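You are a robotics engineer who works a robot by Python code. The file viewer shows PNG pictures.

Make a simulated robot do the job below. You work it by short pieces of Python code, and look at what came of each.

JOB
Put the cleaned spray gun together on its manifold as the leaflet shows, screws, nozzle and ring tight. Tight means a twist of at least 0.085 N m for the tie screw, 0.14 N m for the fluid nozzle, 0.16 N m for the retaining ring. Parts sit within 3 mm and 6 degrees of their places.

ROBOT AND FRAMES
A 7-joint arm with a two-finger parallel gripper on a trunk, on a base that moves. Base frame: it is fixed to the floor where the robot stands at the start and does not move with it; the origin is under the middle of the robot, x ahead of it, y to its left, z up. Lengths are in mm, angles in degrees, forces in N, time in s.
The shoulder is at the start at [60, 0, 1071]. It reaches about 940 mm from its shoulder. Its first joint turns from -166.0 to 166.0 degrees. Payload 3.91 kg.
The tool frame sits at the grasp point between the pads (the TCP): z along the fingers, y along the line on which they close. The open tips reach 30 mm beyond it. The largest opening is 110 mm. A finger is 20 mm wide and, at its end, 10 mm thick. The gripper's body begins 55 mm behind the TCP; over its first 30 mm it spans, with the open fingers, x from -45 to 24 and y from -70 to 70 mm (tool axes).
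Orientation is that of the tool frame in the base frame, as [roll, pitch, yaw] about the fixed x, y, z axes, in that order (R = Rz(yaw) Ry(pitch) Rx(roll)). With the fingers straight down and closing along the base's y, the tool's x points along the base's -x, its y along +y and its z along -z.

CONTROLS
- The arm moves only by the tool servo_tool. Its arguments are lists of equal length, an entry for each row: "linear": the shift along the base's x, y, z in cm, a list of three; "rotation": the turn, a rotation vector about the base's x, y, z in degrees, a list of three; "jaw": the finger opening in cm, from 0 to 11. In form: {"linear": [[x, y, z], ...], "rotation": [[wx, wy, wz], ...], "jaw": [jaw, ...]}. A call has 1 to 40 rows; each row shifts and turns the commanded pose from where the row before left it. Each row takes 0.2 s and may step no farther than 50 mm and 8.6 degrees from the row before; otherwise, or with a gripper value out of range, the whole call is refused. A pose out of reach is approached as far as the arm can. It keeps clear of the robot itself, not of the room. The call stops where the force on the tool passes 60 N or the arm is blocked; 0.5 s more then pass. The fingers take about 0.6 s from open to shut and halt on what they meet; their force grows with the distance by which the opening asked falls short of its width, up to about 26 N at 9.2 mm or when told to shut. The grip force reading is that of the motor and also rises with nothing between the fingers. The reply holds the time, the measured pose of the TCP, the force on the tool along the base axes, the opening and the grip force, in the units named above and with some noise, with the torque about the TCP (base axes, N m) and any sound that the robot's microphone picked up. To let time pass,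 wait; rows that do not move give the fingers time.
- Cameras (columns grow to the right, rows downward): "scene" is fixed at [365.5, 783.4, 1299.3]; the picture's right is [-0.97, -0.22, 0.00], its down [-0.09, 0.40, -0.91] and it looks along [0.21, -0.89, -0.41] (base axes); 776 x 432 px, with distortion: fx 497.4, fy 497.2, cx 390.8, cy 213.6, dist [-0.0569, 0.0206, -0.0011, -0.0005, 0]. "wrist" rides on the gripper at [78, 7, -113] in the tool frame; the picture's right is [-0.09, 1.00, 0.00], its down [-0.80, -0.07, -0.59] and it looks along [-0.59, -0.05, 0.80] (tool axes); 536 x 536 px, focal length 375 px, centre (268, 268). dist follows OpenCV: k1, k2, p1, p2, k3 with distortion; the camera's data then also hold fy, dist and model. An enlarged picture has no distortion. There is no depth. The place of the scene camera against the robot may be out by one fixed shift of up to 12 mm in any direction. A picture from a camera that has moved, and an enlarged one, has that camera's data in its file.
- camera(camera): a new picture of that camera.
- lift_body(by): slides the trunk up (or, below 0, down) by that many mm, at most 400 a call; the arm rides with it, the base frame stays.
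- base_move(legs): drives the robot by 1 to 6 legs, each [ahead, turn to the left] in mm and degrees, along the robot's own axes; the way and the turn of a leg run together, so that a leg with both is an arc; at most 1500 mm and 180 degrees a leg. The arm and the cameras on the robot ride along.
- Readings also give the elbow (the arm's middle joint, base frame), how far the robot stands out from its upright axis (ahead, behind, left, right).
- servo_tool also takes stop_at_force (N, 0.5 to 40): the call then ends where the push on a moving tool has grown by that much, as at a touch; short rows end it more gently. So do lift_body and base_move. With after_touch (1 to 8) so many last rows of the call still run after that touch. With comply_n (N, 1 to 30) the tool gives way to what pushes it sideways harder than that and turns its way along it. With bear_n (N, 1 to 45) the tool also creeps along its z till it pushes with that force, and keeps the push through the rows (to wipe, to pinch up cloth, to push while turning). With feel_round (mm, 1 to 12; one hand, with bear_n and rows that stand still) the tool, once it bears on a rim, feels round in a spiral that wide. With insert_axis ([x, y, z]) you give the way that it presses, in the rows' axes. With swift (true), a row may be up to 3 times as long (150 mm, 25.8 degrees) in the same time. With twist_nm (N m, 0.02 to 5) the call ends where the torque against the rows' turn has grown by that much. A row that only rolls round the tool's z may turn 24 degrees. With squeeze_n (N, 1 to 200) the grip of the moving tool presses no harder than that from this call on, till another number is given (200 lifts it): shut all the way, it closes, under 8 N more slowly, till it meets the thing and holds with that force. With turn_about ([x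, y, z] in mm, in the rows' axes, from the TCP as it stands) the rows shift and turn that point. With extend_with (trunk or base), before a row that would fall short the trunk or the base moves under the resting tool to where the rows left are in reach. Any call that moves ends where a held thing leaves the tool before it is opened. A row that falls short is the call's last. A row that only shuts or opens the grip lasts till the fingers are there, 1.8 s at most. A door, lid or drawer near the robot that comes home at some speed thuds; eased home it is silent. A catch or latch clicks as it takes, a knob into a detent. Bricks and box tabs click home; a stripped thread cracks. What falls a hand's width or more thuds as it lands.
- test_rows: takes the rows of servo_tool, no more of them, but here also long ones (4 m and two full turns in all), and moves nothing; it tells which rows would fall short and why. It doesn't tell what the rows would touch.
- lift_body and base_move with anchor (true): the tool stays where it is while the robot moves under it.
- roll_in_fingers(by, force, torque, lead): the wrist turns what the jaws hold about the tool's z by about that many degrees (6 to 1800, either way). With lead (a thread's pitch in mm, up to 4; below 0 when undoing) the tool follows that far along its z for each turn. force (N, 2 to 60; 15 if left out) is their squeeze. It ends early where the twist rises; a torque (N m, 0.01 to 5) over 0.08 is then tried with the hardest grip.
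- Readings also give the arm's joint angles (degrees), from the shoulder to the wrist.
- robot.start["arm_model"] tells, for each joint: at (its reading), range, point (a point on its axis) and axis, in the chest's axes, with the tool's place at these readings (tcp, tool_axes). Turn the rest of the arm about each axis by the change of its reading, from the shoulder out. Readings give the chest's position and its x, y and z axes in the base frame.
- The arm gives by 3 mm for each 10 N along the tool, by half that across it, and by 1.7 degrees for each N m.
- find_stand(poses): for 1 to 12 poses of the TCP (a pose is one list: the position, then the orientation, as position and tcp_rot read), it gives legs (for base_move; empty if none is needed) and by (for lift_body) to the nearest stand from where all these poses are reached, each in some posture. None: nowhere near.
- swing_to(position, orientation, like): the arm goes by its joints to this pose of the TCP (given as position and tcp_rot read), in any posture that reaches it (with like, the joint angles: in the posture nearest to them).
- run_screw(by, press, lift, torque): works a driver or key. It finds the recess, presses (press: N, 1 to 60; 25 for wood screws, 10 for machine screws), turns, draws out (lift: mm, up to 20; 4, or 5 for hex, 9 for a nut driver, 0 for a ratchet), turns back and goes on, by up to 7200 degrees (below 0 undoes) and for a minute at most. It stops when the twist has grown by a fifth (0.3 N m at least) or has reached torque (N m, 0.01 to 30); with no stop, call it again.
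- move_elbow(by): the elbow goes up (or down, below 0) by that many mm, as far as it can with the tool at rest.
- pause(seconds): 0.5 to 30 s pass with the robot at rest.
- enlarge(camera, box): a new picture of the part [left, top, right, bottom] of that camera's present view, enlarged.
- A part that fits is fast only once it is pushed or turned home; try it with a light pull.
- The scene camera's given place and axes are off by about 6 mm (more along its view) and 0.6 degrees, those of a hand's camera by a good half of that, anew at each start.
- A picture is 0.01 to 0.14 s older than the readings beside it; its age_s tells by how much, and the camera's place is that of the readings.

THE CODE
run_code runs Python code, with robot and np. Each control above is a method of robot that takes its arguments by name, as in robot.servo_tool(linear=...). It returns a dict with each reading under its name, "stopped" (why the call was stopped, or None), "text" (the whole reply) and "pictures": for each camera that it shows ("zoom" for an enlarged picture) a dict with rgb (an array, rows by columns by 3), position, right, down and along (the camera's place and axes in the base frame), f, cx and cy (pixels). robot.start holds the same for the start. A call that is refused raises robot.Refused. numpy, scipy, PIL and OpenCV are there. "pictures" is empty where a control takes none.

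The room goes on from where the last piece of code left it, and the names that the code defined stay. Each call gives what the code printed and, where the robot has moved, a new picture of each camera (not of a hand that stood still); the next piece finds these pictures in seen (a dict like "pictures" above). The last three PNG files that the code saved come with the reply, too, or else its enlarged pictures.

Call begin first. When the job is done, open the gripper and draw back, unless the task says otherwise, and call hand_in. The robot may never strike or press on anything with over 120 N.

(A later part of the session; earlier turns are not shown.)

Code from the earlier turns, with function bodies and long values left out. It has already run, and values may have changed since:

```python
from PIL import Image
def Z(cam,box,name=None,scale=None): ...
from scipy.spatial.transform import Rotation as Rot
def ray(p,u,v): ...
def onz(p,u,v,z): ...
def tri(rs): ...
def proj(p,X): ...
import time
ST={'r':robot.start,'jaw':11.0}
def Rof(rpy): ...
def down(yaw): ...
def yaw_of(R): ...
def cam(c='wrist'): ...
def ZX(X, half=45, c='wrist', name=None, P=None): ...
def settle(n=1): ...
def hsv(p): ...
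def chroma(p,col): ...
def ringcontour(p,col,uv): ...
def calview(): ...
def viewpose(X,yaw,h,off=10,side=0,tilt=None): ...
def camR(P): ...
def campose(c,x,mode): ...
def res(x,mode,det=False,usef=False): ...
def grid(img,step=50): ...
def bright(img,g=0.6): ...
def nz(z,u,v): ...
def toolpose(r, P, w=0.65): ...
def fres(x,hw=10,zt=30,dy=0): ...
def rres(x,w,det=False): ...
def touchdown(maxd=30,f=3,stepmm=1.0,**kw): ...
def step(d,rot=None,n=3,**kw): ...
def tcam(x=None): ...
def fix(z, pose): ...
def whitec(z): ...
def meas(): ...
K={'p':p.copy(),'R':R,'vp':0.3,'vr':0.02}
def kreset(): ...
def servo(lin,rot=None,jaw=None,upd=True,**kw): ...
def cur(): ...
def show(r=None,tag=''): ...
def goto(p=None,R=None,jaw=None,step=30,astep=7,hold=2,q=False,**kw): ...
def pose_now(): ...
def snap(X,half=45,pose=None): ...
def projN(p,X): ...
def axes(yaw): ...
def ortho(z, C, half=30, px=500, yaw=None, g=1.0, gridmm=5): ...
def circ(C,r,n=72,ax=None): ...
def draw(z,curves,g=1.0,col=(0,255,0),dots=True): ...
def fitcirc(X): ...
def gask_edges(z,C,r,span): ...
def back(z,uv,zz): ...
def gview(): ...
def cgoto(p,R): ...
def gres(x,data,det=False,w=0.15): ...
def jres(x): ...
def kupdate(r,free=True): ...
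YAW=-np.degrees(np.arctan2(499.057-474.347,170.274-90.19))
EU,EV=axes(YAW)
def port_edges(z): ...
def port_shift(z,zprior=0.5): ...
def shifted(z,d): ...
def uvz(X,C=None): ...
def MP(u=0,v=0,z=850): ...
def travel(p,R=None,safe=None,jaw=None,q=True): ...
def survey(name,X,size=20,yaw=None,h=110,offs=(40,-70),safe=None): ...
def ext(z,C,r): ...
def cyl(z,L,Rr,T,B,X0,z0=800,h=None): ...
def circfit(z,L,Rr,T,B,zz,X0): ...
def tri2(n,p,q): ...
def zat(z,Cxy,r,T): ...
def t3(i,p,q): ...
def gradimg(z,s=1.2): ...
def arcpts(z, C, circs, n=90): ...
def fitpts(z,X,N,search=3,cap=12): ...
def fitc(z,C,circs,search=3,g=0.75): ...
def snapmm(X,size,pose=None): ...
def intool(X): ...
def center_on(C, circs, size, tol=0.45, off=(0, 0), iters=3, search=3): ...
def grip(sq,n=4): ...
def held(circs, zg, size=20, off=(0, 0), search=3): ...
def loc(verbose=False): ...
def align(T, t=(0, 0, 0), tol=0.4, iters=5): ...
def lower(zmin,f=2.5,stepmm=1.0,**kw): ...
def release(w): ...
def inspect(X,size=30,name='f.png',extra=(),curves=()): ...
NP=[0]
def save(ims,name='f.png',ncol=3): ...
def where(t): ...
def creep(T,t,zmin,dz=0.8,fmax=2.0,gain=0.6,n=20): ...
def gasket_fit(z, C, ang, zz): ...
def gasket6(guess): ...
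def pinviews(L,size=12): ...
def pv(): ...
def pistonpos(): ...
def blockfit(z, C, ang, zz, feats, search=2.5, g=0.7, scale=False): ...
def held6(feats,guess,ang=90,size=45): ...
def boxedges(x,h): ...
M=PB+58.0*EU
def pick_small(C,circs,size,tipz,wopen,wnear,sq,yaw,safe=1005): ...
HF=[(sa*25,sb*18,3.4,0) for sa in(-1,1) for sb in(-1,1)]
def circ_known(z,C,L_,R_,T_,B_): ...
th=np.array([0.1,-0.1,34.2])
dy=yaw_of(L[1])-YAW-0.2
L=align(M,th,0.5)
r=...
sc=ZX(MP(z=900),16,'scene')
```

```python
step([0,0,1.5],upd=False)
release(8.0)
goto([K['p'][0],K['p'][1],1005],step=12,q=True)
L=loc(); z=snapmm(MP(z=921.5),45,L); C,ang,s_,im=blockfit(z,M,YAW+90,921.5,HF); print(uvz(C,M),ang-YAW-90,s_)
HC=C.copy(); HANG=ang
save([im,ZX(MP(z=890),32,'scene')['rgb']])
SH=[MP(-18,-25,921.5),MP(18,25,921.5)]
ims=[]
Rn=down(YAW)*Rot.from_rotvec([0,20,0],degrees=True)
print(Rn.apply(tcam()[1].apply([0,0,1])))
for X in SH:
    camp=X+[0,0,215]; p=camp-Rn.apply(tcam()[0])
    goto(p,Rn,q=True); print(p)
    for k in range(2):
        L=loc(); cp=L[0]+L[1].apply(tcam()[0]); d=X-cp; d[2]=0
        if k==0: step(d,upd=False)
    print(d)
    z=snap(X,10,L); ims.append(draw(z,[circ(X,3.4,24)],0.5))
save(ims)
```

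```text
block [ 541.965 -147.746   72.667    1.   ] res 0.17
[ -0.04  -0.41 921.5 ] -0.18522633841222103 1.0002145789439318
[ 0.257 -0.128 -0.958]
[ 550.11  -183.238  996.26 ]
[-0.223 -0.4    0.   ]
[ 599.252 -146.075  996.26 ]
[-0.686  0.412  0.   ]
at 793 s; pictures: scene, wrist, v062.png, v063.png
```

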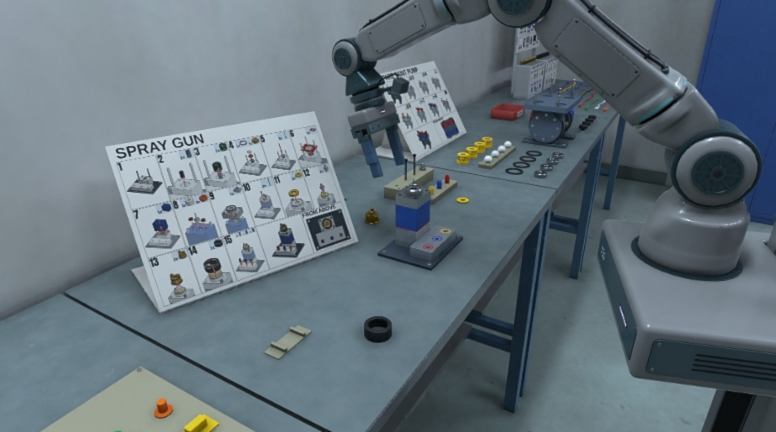

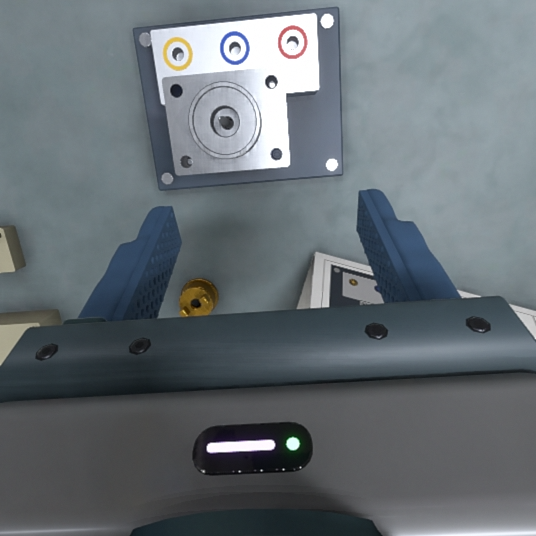

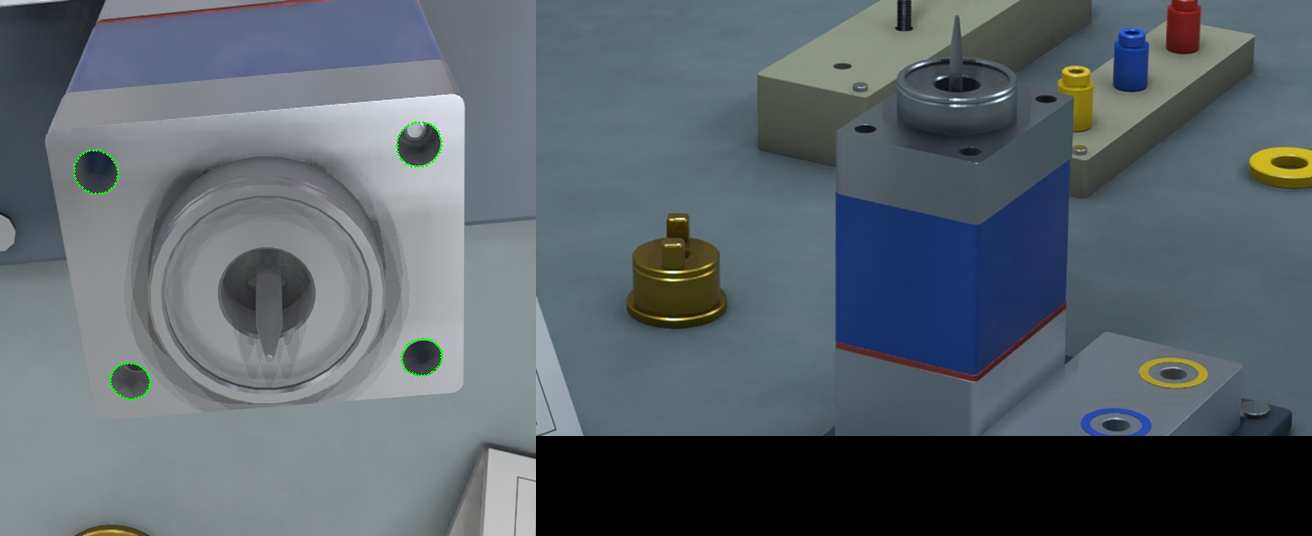

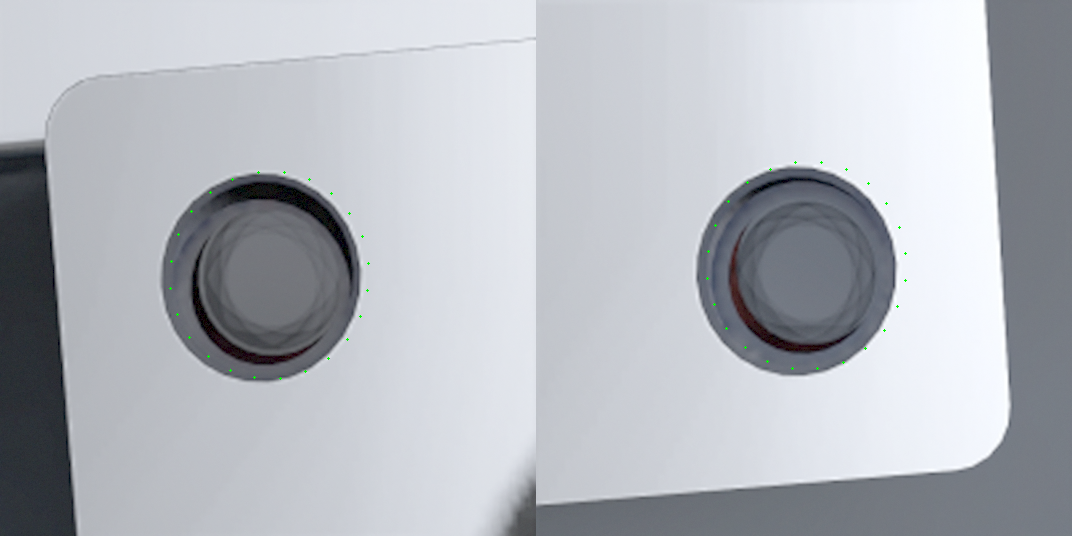

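```python
YS=YAW+54.25
S1=np.array([625.3,-460.5,888.5])
goto([560,-200,1010],down(YAW),q=True)
travel([S1[0],S1[1],950],down(YS),safe=1010,jaw=2.2)
z=snapmm(S1,14); z2=snapmm([S1[0],S1[1],832],14); z3=snapmm([S1[0],S1[1],860],40)
save([grid(bright(k['rgb'],0.55)) for k in (z,z2,z3)])
```

```text
at 798 s; pictures: scene, wrist, v064.png
```

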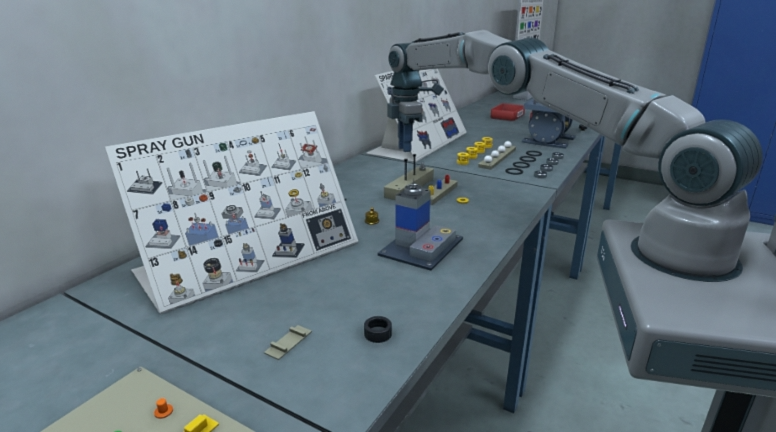

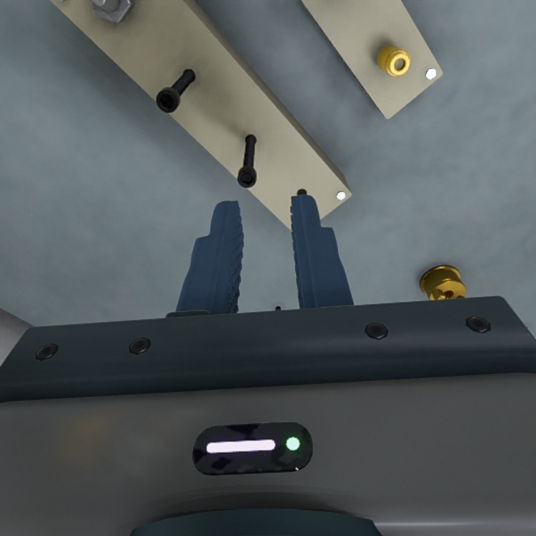

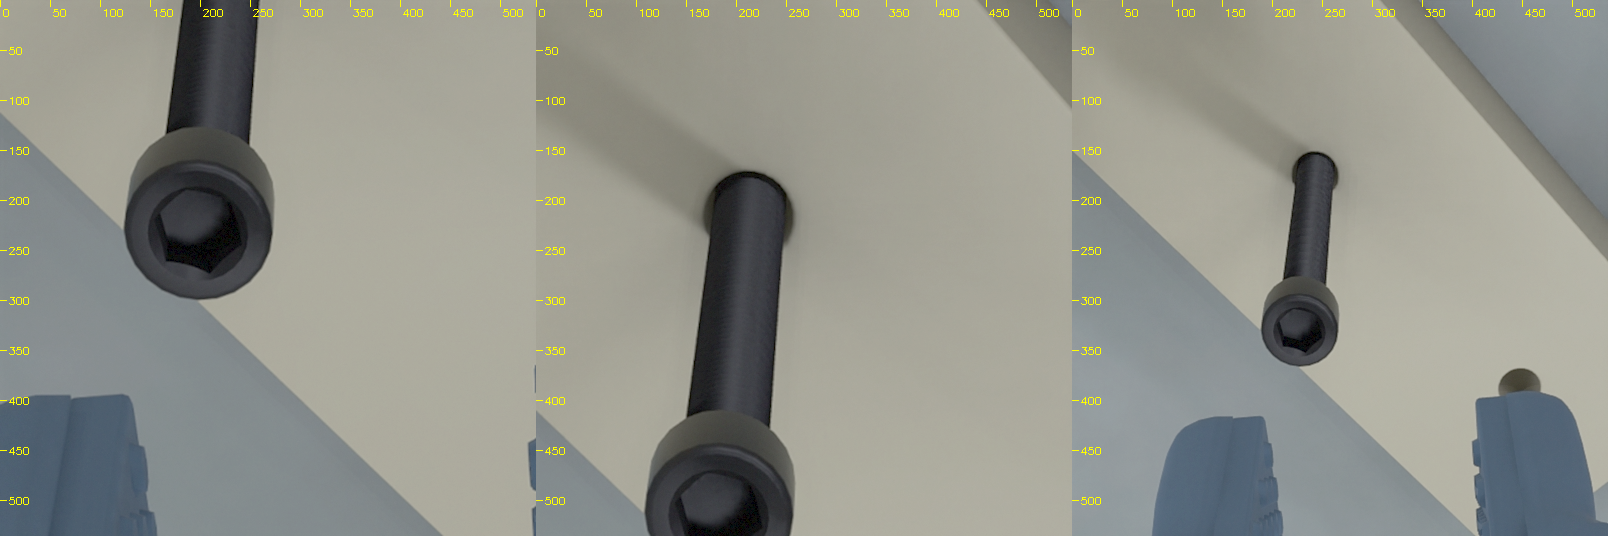

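```python
r=settle(); show(r); print(r['joint angles'],K['obs'])
for zz in (886,888.5,891):
    print(zz,circfit(z,124,274,165,300,zz,S1))
print('hole',circfit(z2,168,258,171,258,830,S1))
```

```text
t 798.4 p [623.3, -449.0, 950.6] K [ 624.1 -455.1  950.1] yaw 34.7 tilt(0.2,0.1) F [-0.01, -0.28, 0.38] T [-0.02, 0.05, 0.01] w 21.4 g 0.0 
[37.4, 69.0, -5.1, 29.9, 5.0, 81.1, -74.7] [ 622.756 -449.017  950.295]
886 (array([ 626.537, -465.31 ,    4.969]), array([ 1.58 , -1.582, -1.653,  1.704]))
888.5 (array([ 625.538, -465.747,    4.901]), array([ 1.58 , -1.582, -1.653,  1.704]))
891 (array([ 624.538, -466.184,    4.834]), array([ 1.58 , -1.582, -1.653,  1.704]))
hole (array([ 624.438, -466.273,    3.657]), array([ 0.868, -0.868, -0.855,  0.871]))
at 798 s; pictures: scene, wrist
```

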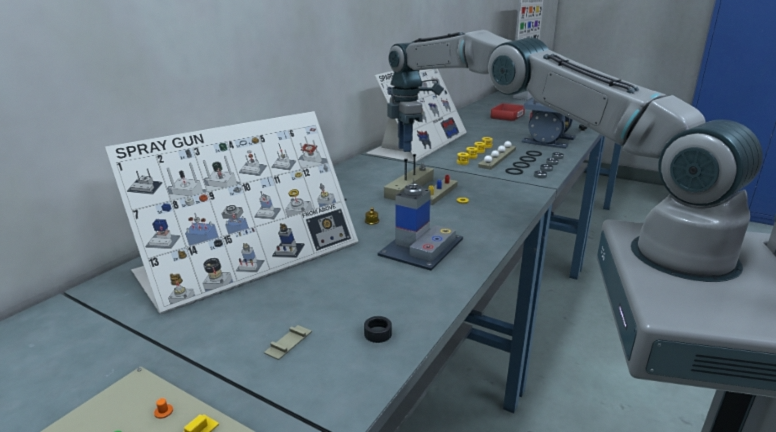

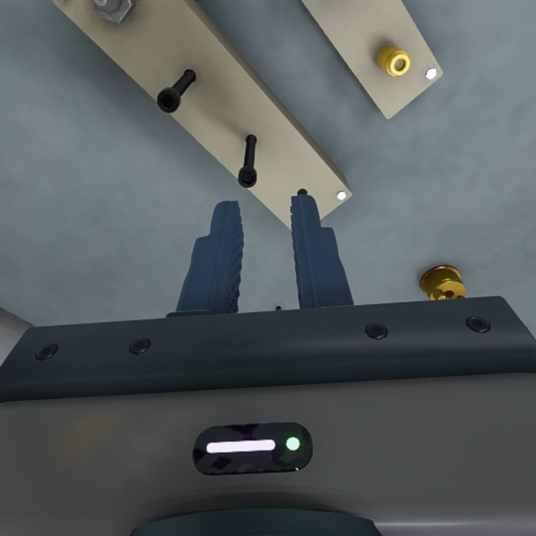

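```python
_servo0=servo
STD=('clock','position','tcp_rot','force','mean force','ft_torque','width','gripper_force','joint angles','elbow','trunk travel left (down, up)','robot x, y, heading','stands out','chest position','chest axes',"joints allow a turn about the tool's z of")
def servo(*a,**k):
    r=_servo0(*a,**k)
    for l in r['text'].split('\n'):
        if l.split(':')[0] not in STD and 'force on the tool changed' not in l: print('   >>',l)
    if np.linalg.norm(np.array(r['position'])-K['p'])>4.5 and np.linalg.norm(r['force'])<8:
        settle()
        if np.linalg.norm(np.array(ST['r']['position'])-K['p'])>4.5:
            print('   K reset',K['p'].round(1),ST['r']['position']); kreset()
        ST['r']=r
    return r
kreset()
def lean(yaw,a): return down(yaw)*Rot.from_rotvec([0,-a,0],degrees=True)
def test(p,R):
    p0,R0=cur(); r=robot.test_rows(linear=[((np.array(p)-p0)/10).tolist()],rotation=[(R*R0.inv()).as_rotvec(degrees=True).tolist()],jaw=[ST['jaw']]); return r['text']
RS=lean(-41,10); print(RS.as_matrix()[:,2])
for X in ([625.3,-460.5,886],[625.3,-460.5,960],[610.2,-508.8,886],[610.2,-508.8,960]):
    print(X,test(np.array(X)-RS.apply([0,0,26]),RS))
RN=lean(-46,15)
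for X in ([595,-557,836],[595,-557,900]):
    print(X,test(np.array(X)-RN.apply([0,0,26]),RN))
```

```text
[ 0.131 -0.114 -0.985]
[625.3, -460.5, 886] every row is in reach
[625.3, -460.5, 960] every row is in reach
[610.2, -508.8, 886] every row is in reach
[610.2, -508.8, 960] every row is in reach
[595, -557, 836] every row is in reach
[595, -557, 900] every row is in reach
at 798 s; pictures: scene, wrist
```

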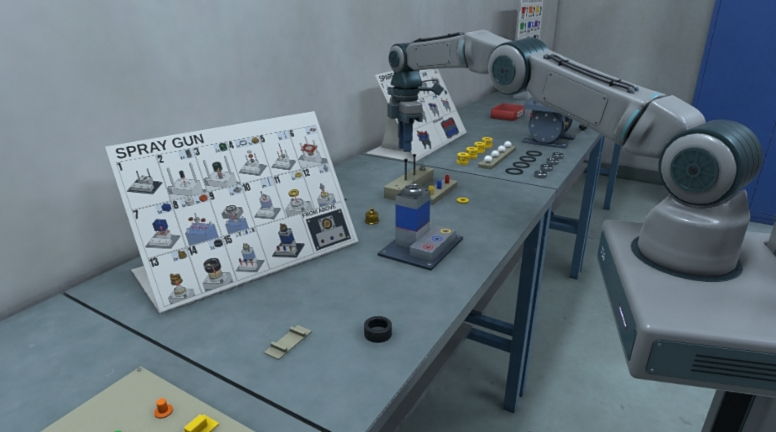

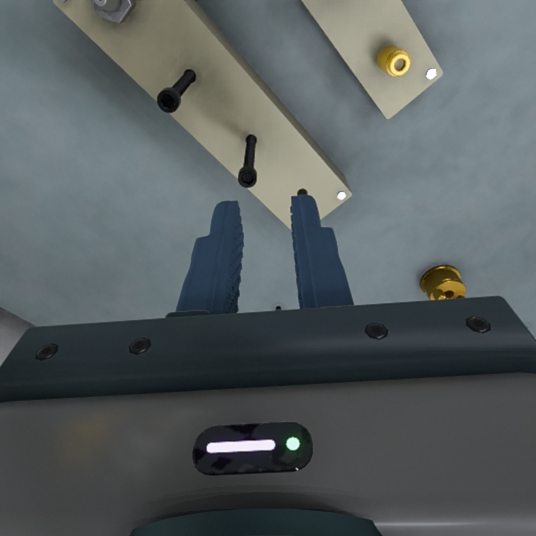

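```python
def center_pt(C,circs,size,tp,tol=0.5,iters=3,search=3,zref=None):
    # brings tool point tp over the seen centre
    for i in range(iters):
        z=snapmm([C[0],C[1],circs[0][1]],size); C,im,s=fitc(z,C,circs,search,g=0.55)
        p,R=pose_now(); d=C-p-R.apply(tp); d[2]=0
        print('  seen',C[:2].round(2),'err',d[:2].round(2),'score %.1f'%s)
        if np.abs(d).max()<tol or i==iters-1: break
        step(d,upd=False)
    return C,im
SHD=[(4.87,889.6,'far'),(4.87,884.2,'near2'),(4.87,884.2,'near2')]
TP=np.array([0,0,25.])
S1=np.array([623.7,-460.0,887])
goto(S1+[0,0,40]-RS.apply(TP),RS)
print(ST['r']['joint angles'])
C,im=center_pt(S1,SHD,14,TP,0.7)
goto(np.r_[C[:2],887]-RS.apply(TP),step=10)
C,im2=center_pt(C,SHD,14,TP,0.5)
save([im,im2,ZX(S1-[0,0,20],22,'scene')['rgb']])
```

```text
t 801.2 p [619.8, -456.7, 951.0] K [ 619.7 -456.5  951.1] yaw -41.0 tilt(7.7,-6.2) F [-0.33, 0.02, -0.06] T [0.0, -0.02, -0.02] w 21.4 g 0.1 
[32.4, 59.6, -16.5, 51.1, 16.4, 61.3, -5.5]
  seen [ 624.38 -462.66] err [ 1.32 -3.39] score 10.1
  seen [ 624.34 -462.02] err [-0.04  0.64] score 10.0
 t 803.4 p [621.8, -458.8, 912.1] K [ 621.2 -459.2  911.9] yaw -40.9 tilt(7.6,-6.2) F [0.39, 0.17, -0.06] T [0.0, 0.01, -0.04] w 21.4 g 0.0 
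  seen [ 624.56 -462.77] err [ 0.02 -0.89] score 7.5
  seen [ 624.11 -462.32] err [-0.45  0.45] score 7.9
at 804 s; pictures: scene, wrist, v065.png
```

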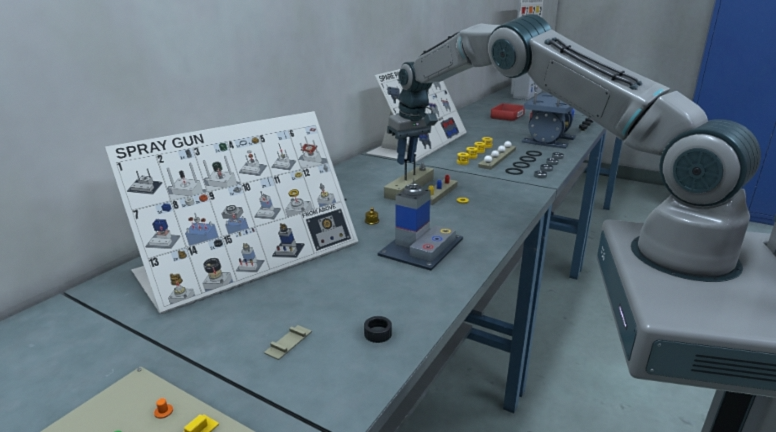

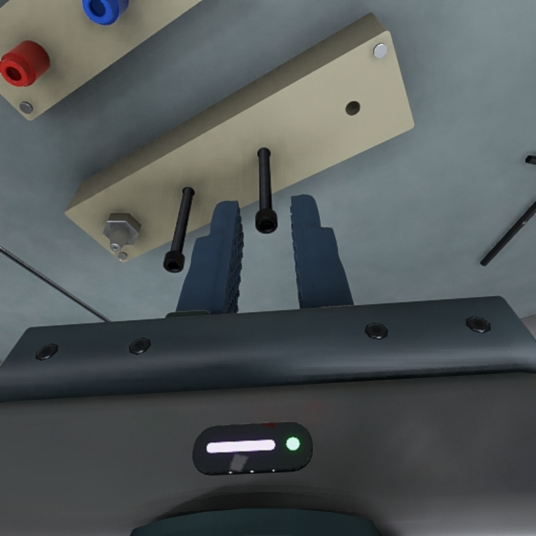

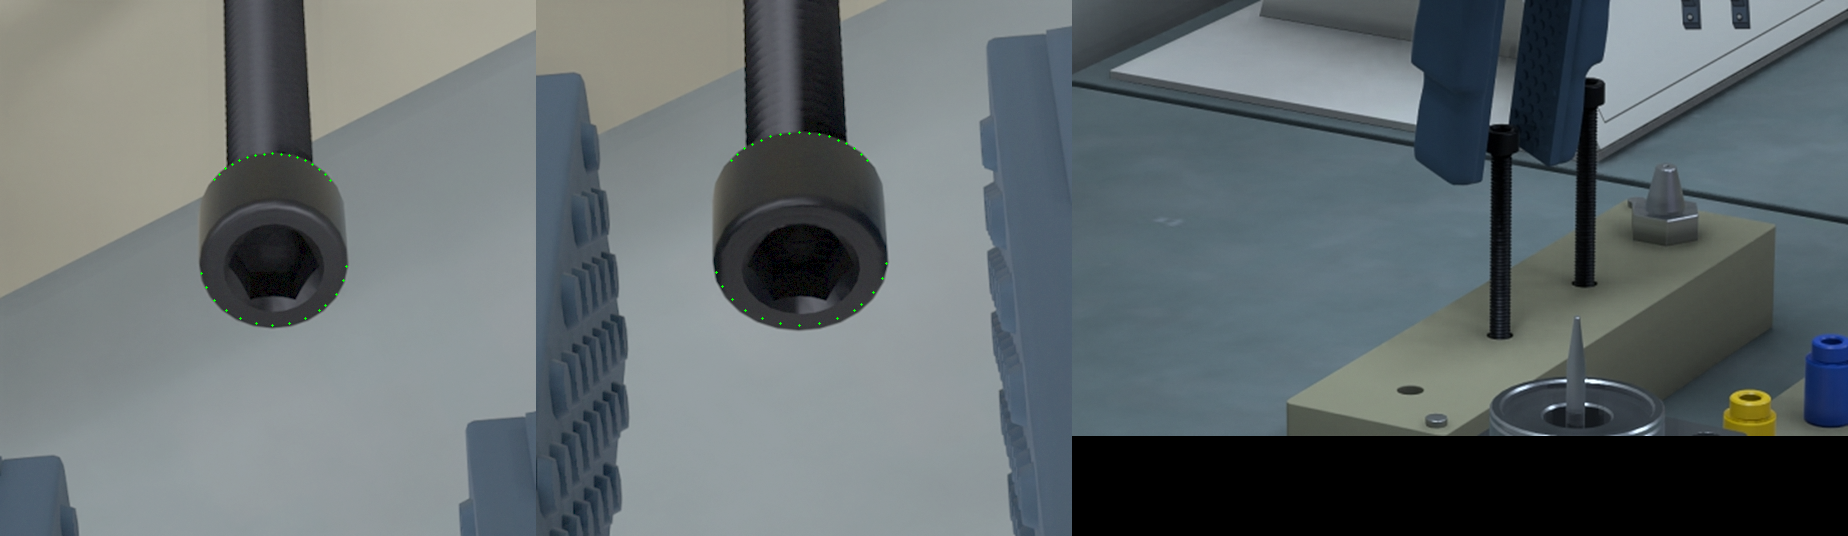

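```python
servo([[0,0,0]]*3,jaw=1.5)
grip(200); zg=K['p'][2]
r=servo([[0,0,1.5]]*24+[[0,0,0]]*2,stop_at_force=6); show(r)
if not r['stopped']:
    goto([K['p'][0],K['p'][1],zg+75],step=12)
    H=K['p']+K['R'].apply(TP); z=snapmm(H-[0,0,40],45)
    sc=ZX(H-[0,0,40],30,'scene')
    save([draw(z,[np.array([H-[0,0,k] for k in range(0,88,3)])],0.55),grid(sc['rgb'])])
```

```text
grip t 807.2 p [622.9, -459.5, 911.2] K [ 621.2 -460.1  911.9] yaw -40.9 tilt(7.6,-6.2) F [0.09, 0.27, 0.24] T [0.01, 0.01, 0.01] w 9.0 g 25.9 
 t 812.6 p [621.6, -460.1, 948.1] K [ 621.2 -460.1  948.1] yaw -40.9 tilt(7.6,-6.2) F [0.16, 0.27, -0.48] T [-0.01, 0.02, -0.02] w 9.0 g 25.9 
 t 814.0 p [621.3, -460.3, 985.2] K [ 621.4 -460.1  986.5] yaw -40.9 tilt(7.6,-6.2) F [0.03, 0.34, 0.22] T [-0.01, -0.01, 0.04] w 9.0 g 25.6
at 814 s; pictures: scene, wrist, v066.png
```

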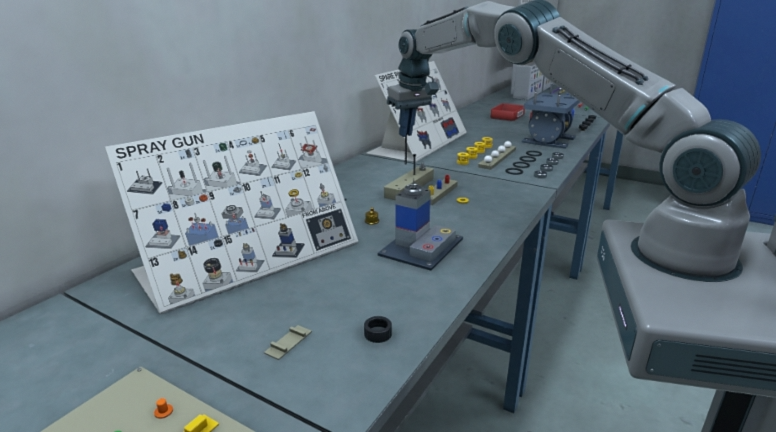

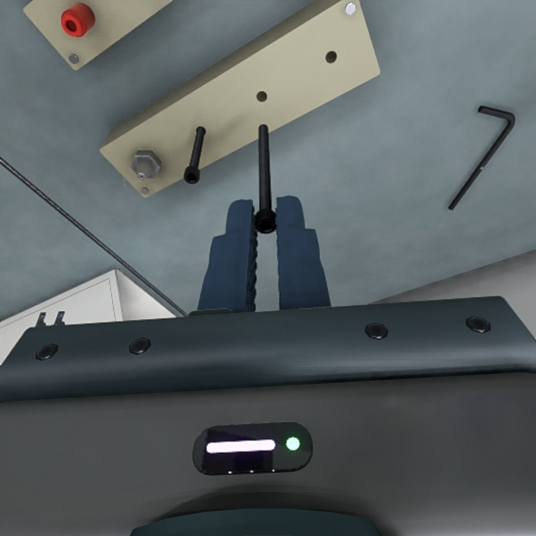

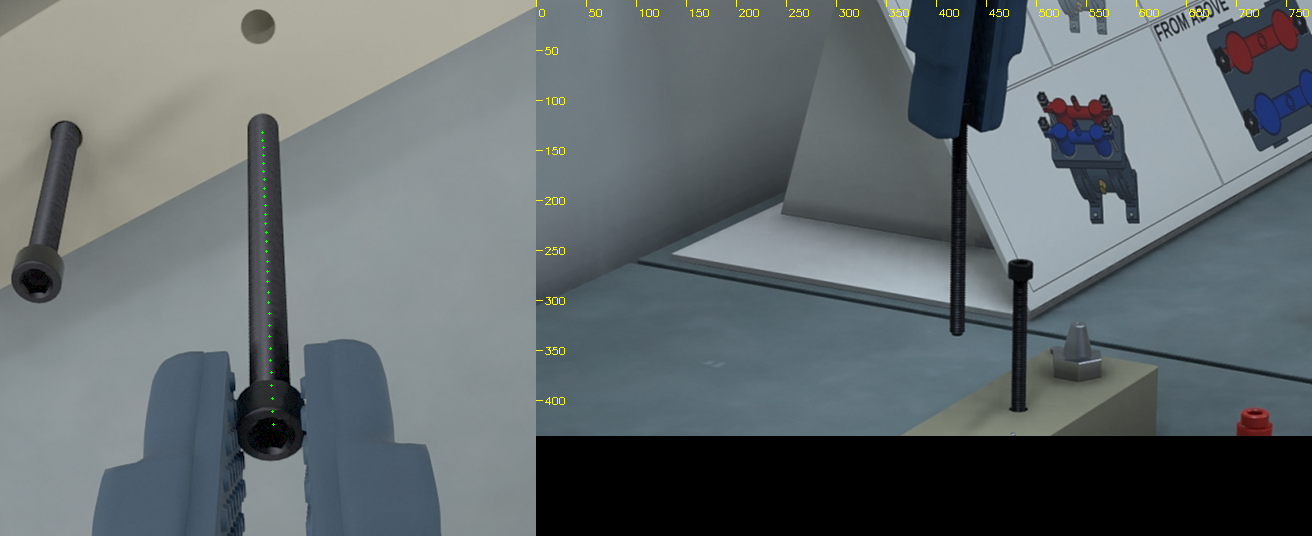

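```python
TIP=TP+RS.inv().apply([0,0,-87])
RA=lean(YS,10)
HA=HC+(-25*axes(HANG)[0]+18*axes(HANG)[1]); HB=HC-(-25*axes(HANG)[0]+18*axes(HANG)[1]); print(uvz(HA,M),uvz(HB,M))
goto([585,-400,1020],q=True,hold=0)
goto([540,-300,1090],RA,q=True,hold=0)
goto(HA+[0,0,50]-RA.apply(TIP),q=True)
L=align(HA,TIP,0.8)
goto(K['p']-[0,0,45],step=10,q=True)
L=align(HA,TIP,0.5)
def screwview(H,L,TIP,size=14):
    X=L[0]+L[1].apply(TIP); print('tip',uvz(X,M))
    z=snapmm(H+[0,0,5],size,L)
    sc=ZX(H+[0,0,35],24,'scene'); sc2=ZX(H+[0,0,3],9,'scene')
    save([grid(draw(z,[circ(H,3.4,24),circ(X,3,24)],0.55)),grid(sc['rgb']),grid(bright(sc2['rgb'],0.7))])
screwview(HA,L,TIP)
```

```text
[-18.12 -25.35 921.5 ] [ 18.04  24.54 921.5 ]
  loc [ 0.23 -0.26 -0.3   1.41 -0.01] 2 0.029
  err uv [-0.5   0.76] z 1083.0 yaw 54.1
  loc [ 0.38  0.09 -0.57  1.41 -0.01] 2 0.027
  err uv [-0.04 -0.38] z 1082.7 yaw 54.1
  loc [ 0.45 -0.21 -1.2   1.42  0.  ] 3 0.03
  err uv [-0.13 -0.44] z 1036.8 yaw 54.12
tip [-17.99 -24.9  925.18]
at 822 s; pictures: scene, wrist
```

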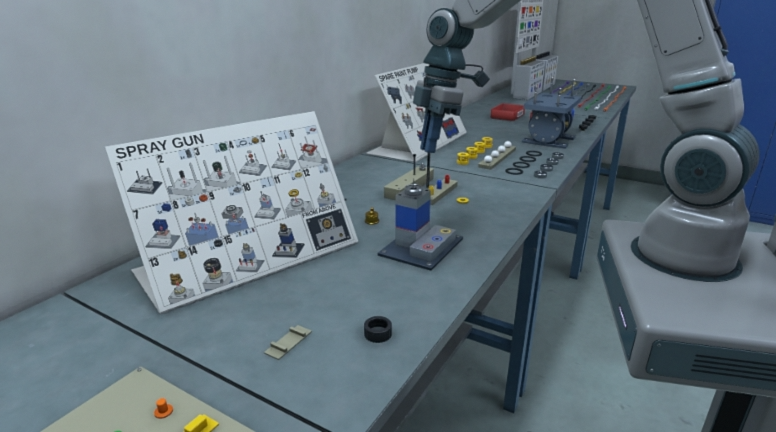

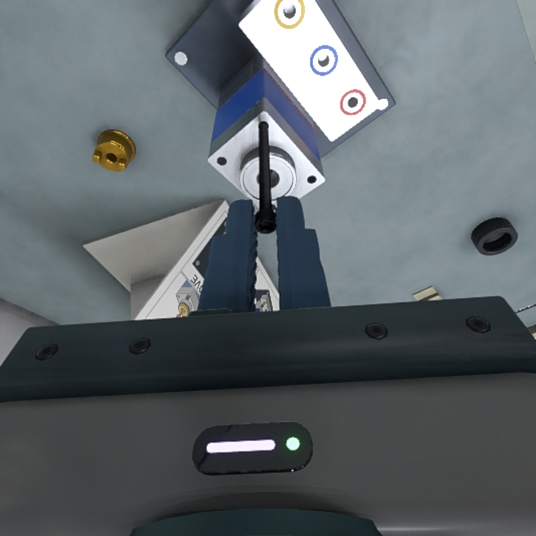

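View /workdir/runs/start0/v067.png

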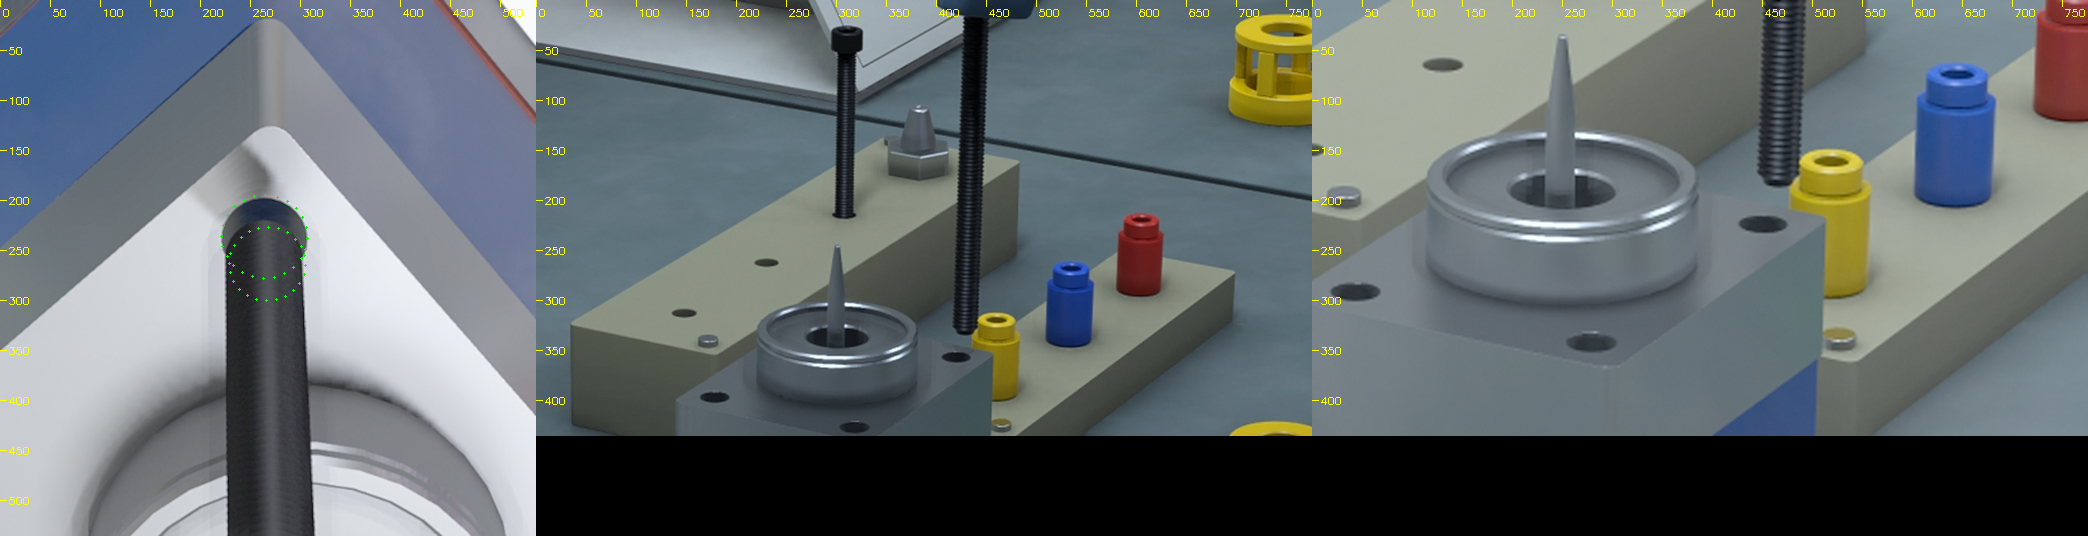

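```python
_save0=save
def save(*a,**k):
    time.sleep(0.05); _save0(*a,**k); time.sleep(0.05)
hx=-axes(YS)[0]
TIP=TIP+RA.inv().apply(2.4*hx+[0,0,2.8])
step([0,0,-4],upd=False)
L=align(HA,TIP,0.4)
screwview(HA,L,TIP)
```

```text
loc [ 0.44 -0.21 -0.51  1.42 -0.01] 3 0.034
  err uv [1.3 1.5] z 1033.5 yaw 54.11
  loc [-0.4  -0.03 -0.81  1.42 -0.01] 3 0.029
  err uv [0.85 0.07] z 1033.2 yaw 54.11
  loc [-0.15  0.39 -1.04  1.42  0.  ] 3 0.032
  err uv [-0.11 -0.47] z 1033.0 yaw 54.12
  loc [ 0.27 -0.33 -1.13  1.42 -0.01] 3 0.034
  err uv [-0.65  0.42] z 1032.9 yaw 54.11
  loc [ 0.44  0.3  -0.3   1.42  0.  ] 3 0.031
  err uv [-0.17 -0.52] z 1033.7 yaw 54.12
tip [-17.95 -24.82 924.87]
at 827 s; pictures: scene, wrist
```

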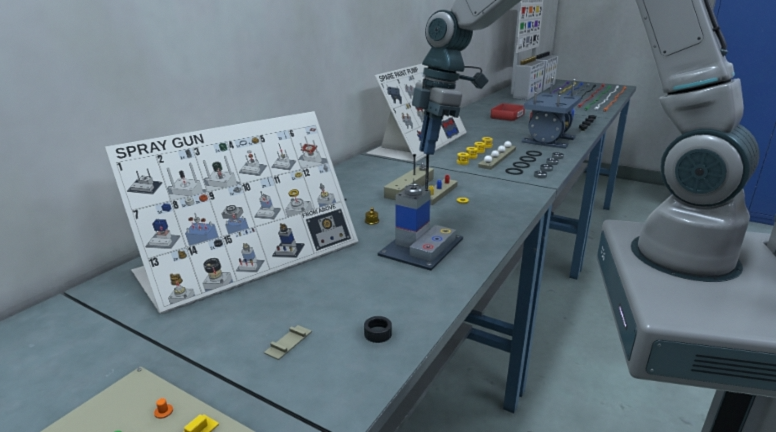

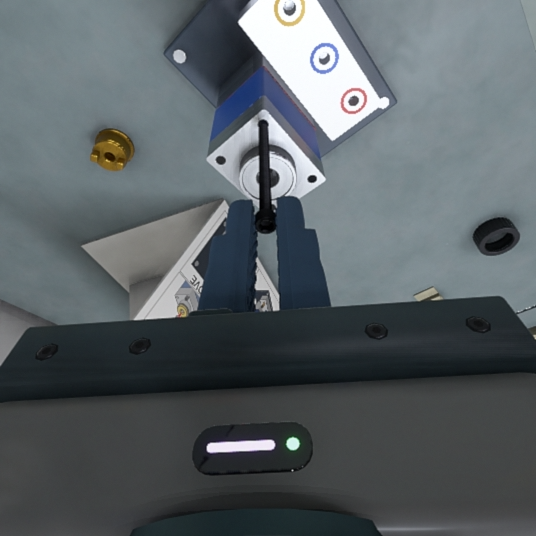

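```python
def save(ims,name=None,ncol=3):
    rows=[[]]
    for i in ims:
        if len(rows[-1])>=ncol or sum(k.shape[1] for k in rows[-1])+i.shape[1]>1900: rows.append([])
        rows[-1].append(i)
    rr=[]
    for row in rows:
        H=max(i.shape[0] for i in row); rr.append(np.hstack([np.pad(i,((0,H-i.shape[0]),(0,0),(0,0))) for i in row]))
    W=max(r.shape[1] for r in rr); NP[0]+=1
    Image.fromarray(np.vstack([np.pad(r,((0,0),(0,W-r.shape[1]),(0,0))) for r in rr])).save('v%03d.png'%NP[0])
def screwview(H,L,TIP,size=14):
    X=L[0]+L[1].apply(TIP); print('tip',uvz(X,M))
    z=snapmm(H+[0,0,5],size,L); sc2=ZX(H+[0,0,3],9,'scene')
    save([grid(draw(z,[circ(H,3.4,24),circ(X,3,24)],0.55)),grid(bright(sc2['rgb'],0.7))])
screwview(HA,L,TIP)
```

```text
tip [-17.95 -24.82 924.87]
at 827 s; pictures: v069.png
```

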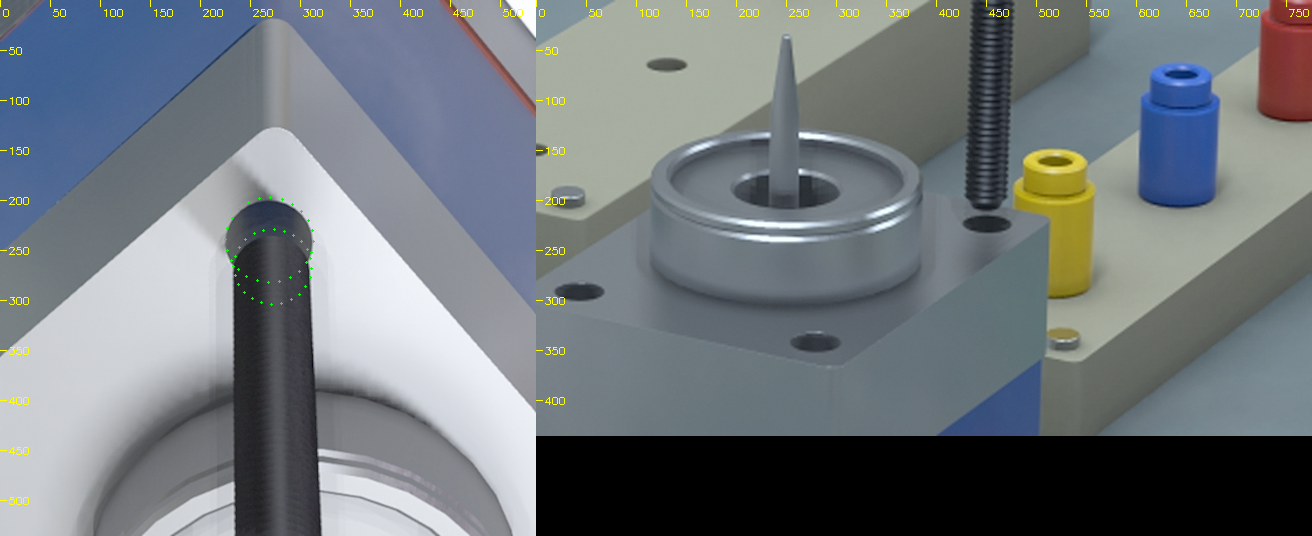

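```python
TIP=TIP+RA.inv().apply(0.4*hx)
z0=K['p'][2]
creep(HA,TIP,z0-10,1.2,1.5,gain=0.5)
if ST['r']['mean force'][2]<1.5:
    creep(HA,TIP,z0-30,2.0,1.5,gain=0.4)
L=loc(); X=L[0]+L[1].apply(TIP); print('tip',uvz(X,M))
save([ZX(HA+[0,0,30],26,'scene')['rgb']])
```

```text
[ 0.07 -0.2 ] z 1033.7 K 1034.0 [-0.15, -0.07, 0.11]
   [ 0.37 -0.11] z 1032.1 K 1032.8 [0.43, -0.41, -0.16]
   [-0.19  0.72] z 1030.9 K 1031.6 [-0.11, -0.31, -0.32]
   [ 0.27 -0.17] z 1029.7 K 1030.4 [-0.25, -0.24, -0.24]
   [-0.3  0.7] z 1028.6 K 1029.2 [-0.01, -0.25, 0.19]
   [ 0.15 -0.2 ] z 1027.4 K 1028.0 [-0.08, 0.08, -0.24]
   [ 0.1  -0.24] z 1026.2 K 1026.8 [-0.06, 0.19, -0.28]
   [-0.05 -0.24] z 1024.8 K 1025.6 [0.04, 0.08, -0.14]
   [-0.12 -0.3 ] z 1023.6 K 1024.4 [0.14, -0.19, 0.08]
   [-0.12 -0.28] z 1023.6 K 1024.0 [0.29, -0.03, -0.12]
   [-0.12 -0.29] z 1023.6 K 1024.0 [0.29, -0.03, -0.12]
   [0.75 0.19] z 1021.5 K 1022.0 [0.05, -0.27, -0.2]
   [-0.17 -0.37] z 1019.3 K 1020.0 [-0.03, -0.01, -0.34]
   [-0.7   0.51] z 1017.2 K 1018.0 [0.0, 0.06, -0.17]
   [0.69 0.09] z 1015.9 K 1016.0 [0.03, 0.33, -0.33]
   [0.62 0.05] z 1013.1 K 1014.0 [-0.07, 0.25, -0.29]
   [0.61 0.02] z 1011.0 K 1012.0 [-0.25, -0.11, -0.1]
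   [0.47 0.01] z 1009.5 K 1010.0 [-0.44, 0.2, -0.26]
   [ 0.46 -0.01] z 1007.3 K 1008.0 [-0.35, -0.17, 0.08]
   [-1.01  0.34] z 1005.2 K 1006.0 [0.12, -0.05, -0.45]
   [-0.49  0.1 ] z 1003.6 K 1004.0 [-0.14, 0.16, 0.03]
tip [-17.63 -25.44 894.8 ]
at 844 s; pictures: scene, wrist, v070.png
```

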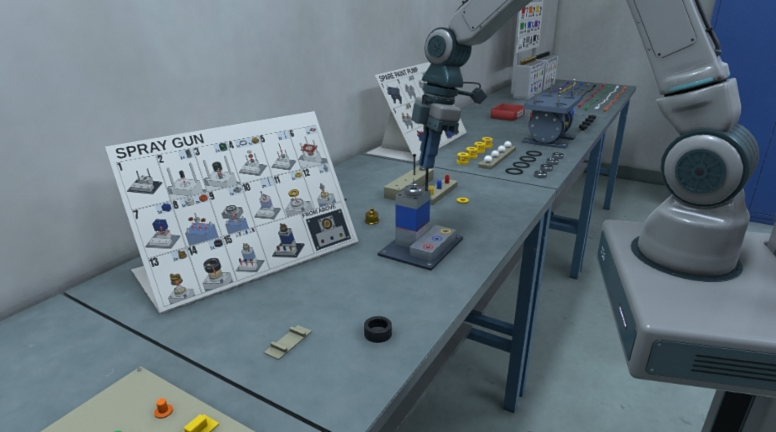

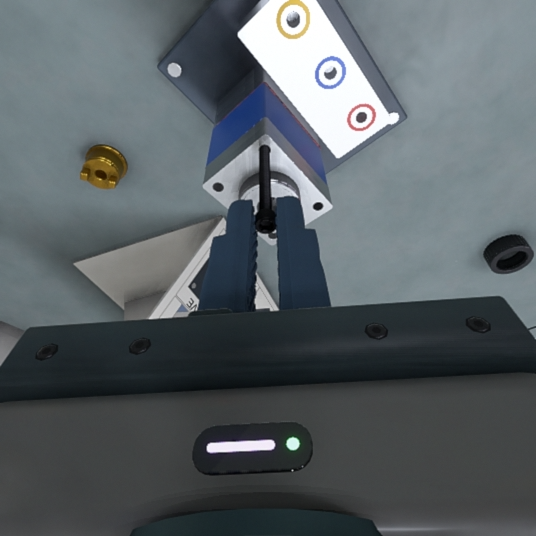

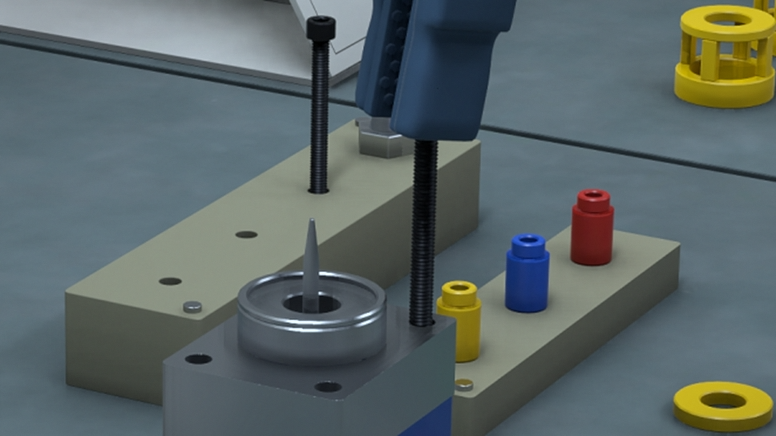

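```python
creep(MP(-18,-25.2),TIP,963,4.0,1.5,gain=0.4)
if ST['r']['mean force'][2]<1.5:
    creep(MP(-18,-25.1),TIP,950,1.0,2.0,gain=0.3)
L=loc(); X=L[0]+L[1].apply(TIP); print('tip',uvz(X,M),'head',uvz(L[0]+L[1].apply(TP),M))
z=inspect(HA+[0,0,10],22)
```

```text
[-0.37  0.24] z 1003.6 K 1004.0 [-0.14, 0.16, 0.03]
   [-0.47  0.3 ] z 999.4 K 1000.0 [-0.05, 0.56, -0.02]
   [-0.38  0.22] z 995.2 K 996.0 [-0.07, -0.25, -0.15]
   [-0.38  0.19] z 991.1 K 992.0 [0.18, 0.03, 0.07]
   [ 0.63 -0.15] z 987.1 K 988.0 [-0.15, 0.31, -0.38]
   [ 0.69 -0.19] z 982.9 K 984.0 [-0.01, -0.13, -0.54]
   [0.2  0.64] z 978.7 K 980.0 [0.0, 0.02, -0.18]
   [-0.83  0.08] z 975.5 K 976.0 [0.35, -0.08, -0.06]
   [0.16 0.55] z 971.3 K 972.0 [-0.27, 0.07, -0.23]
   [ 0.6  -0.36] z 967.3 K 968.0 [0.03, -0.33, -0.13]
   [-0.09 -0.25] z 963.4 K 964.0 [0.06, 0.08, 0.03]
   [-0.47  0.57] z 962.3 K 963.0 [-0.25, -0.03, -0.28]
   [-0.47  0.67] z 962.3 K 963.0 [-0.25, -0.03, -0.28]
   [-0.06 -0.04] z 961.5 K 962.0 [-0.35, -0.46, 0.82]
   [-0.19 -0.11] z 961.7 K 961.0 [-0.97, 1.0, 4.95]
tip [-17.81 -25.   852.89] head [-16.49 -22.64 937.09]
at 856 s; pictures: scene, wrist, v071.png
```

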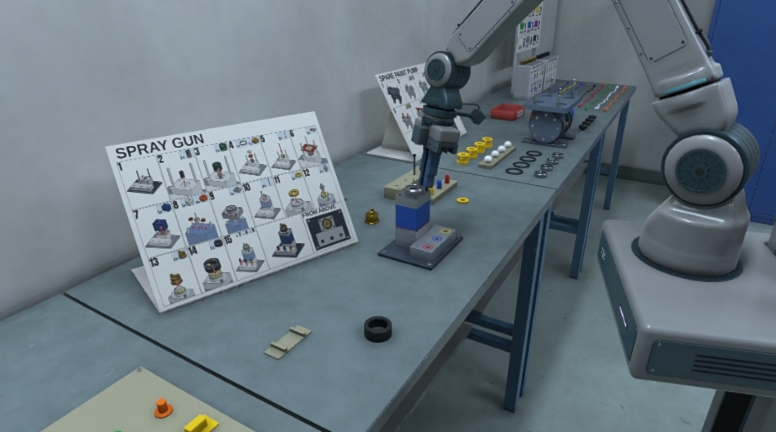

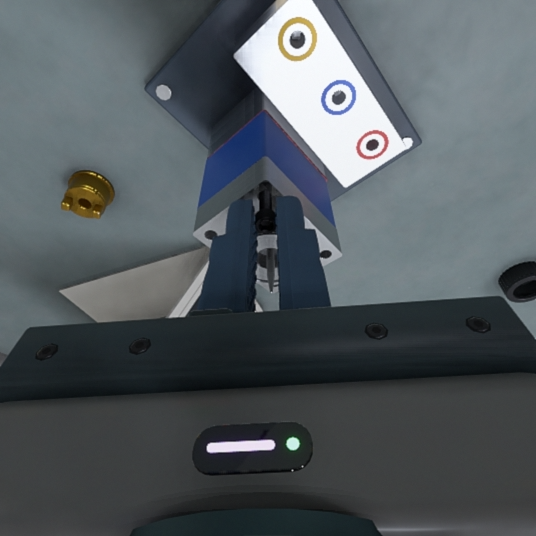

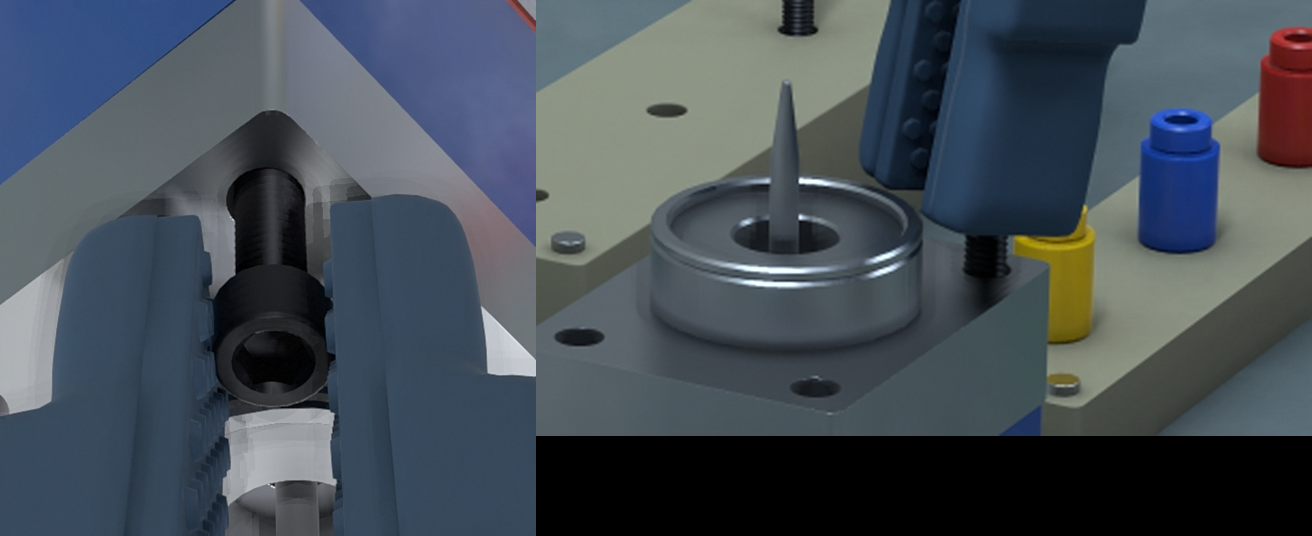

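```python
def tipz():
    L=loc(); return uvz(L[0]+L[1].apply(TIP),M)
ty=K['R'].apply([0,1,0])
r=step([0,0,1.5],upd=False); print(tipz(),r['mean force'])
ax=np.cross([0,0,-1],ty)
r=step(0.3*ty,0.5*ax,upd=False); print(tipz(),r['mean force'])
for i in range(6):
    r=step([0,0,-0.9],upd=False); print(tipz(),r['mean force'],r['ft_torque'])
    if r['mean force'][2]>6: break
```

```text
[-17.96 -25.15 852.71] [-0.12, 0.29, 0.88]
[-18.77 -24.86 852.71] [0.39, 0.13, -0.26]
[-18.75 -24.88 851.51] [-0.15, -0.07, -0.22] [0.02, 0.01, 0.0]
[-18.69 -24.89 850.33] [-0.15, -0.23, -0.39] [0.02, 0.02, 0.0]
[-18.68 -24.9  849.13] [0.02, -0.1, 0.04] [0.02, 0.02, -0.01]
[-18.65 -24.9  849.18] [-0.19, -0.12, -0.15] [0.0, -0.02, -0.02]
[-18.64 -24.91 847.99] [-0.25, -0.38, -0.39] [0.0, 0.02, 0.0]
[-18.7  -24.74 847.02] [-0.17, -1.35, 0.49] [-0.03, -0.06, -0.01]
at 863 s; pictures: scene, wrist, 2647_zoom.png, 2648_zoom.png, 2649_zoom.png
```

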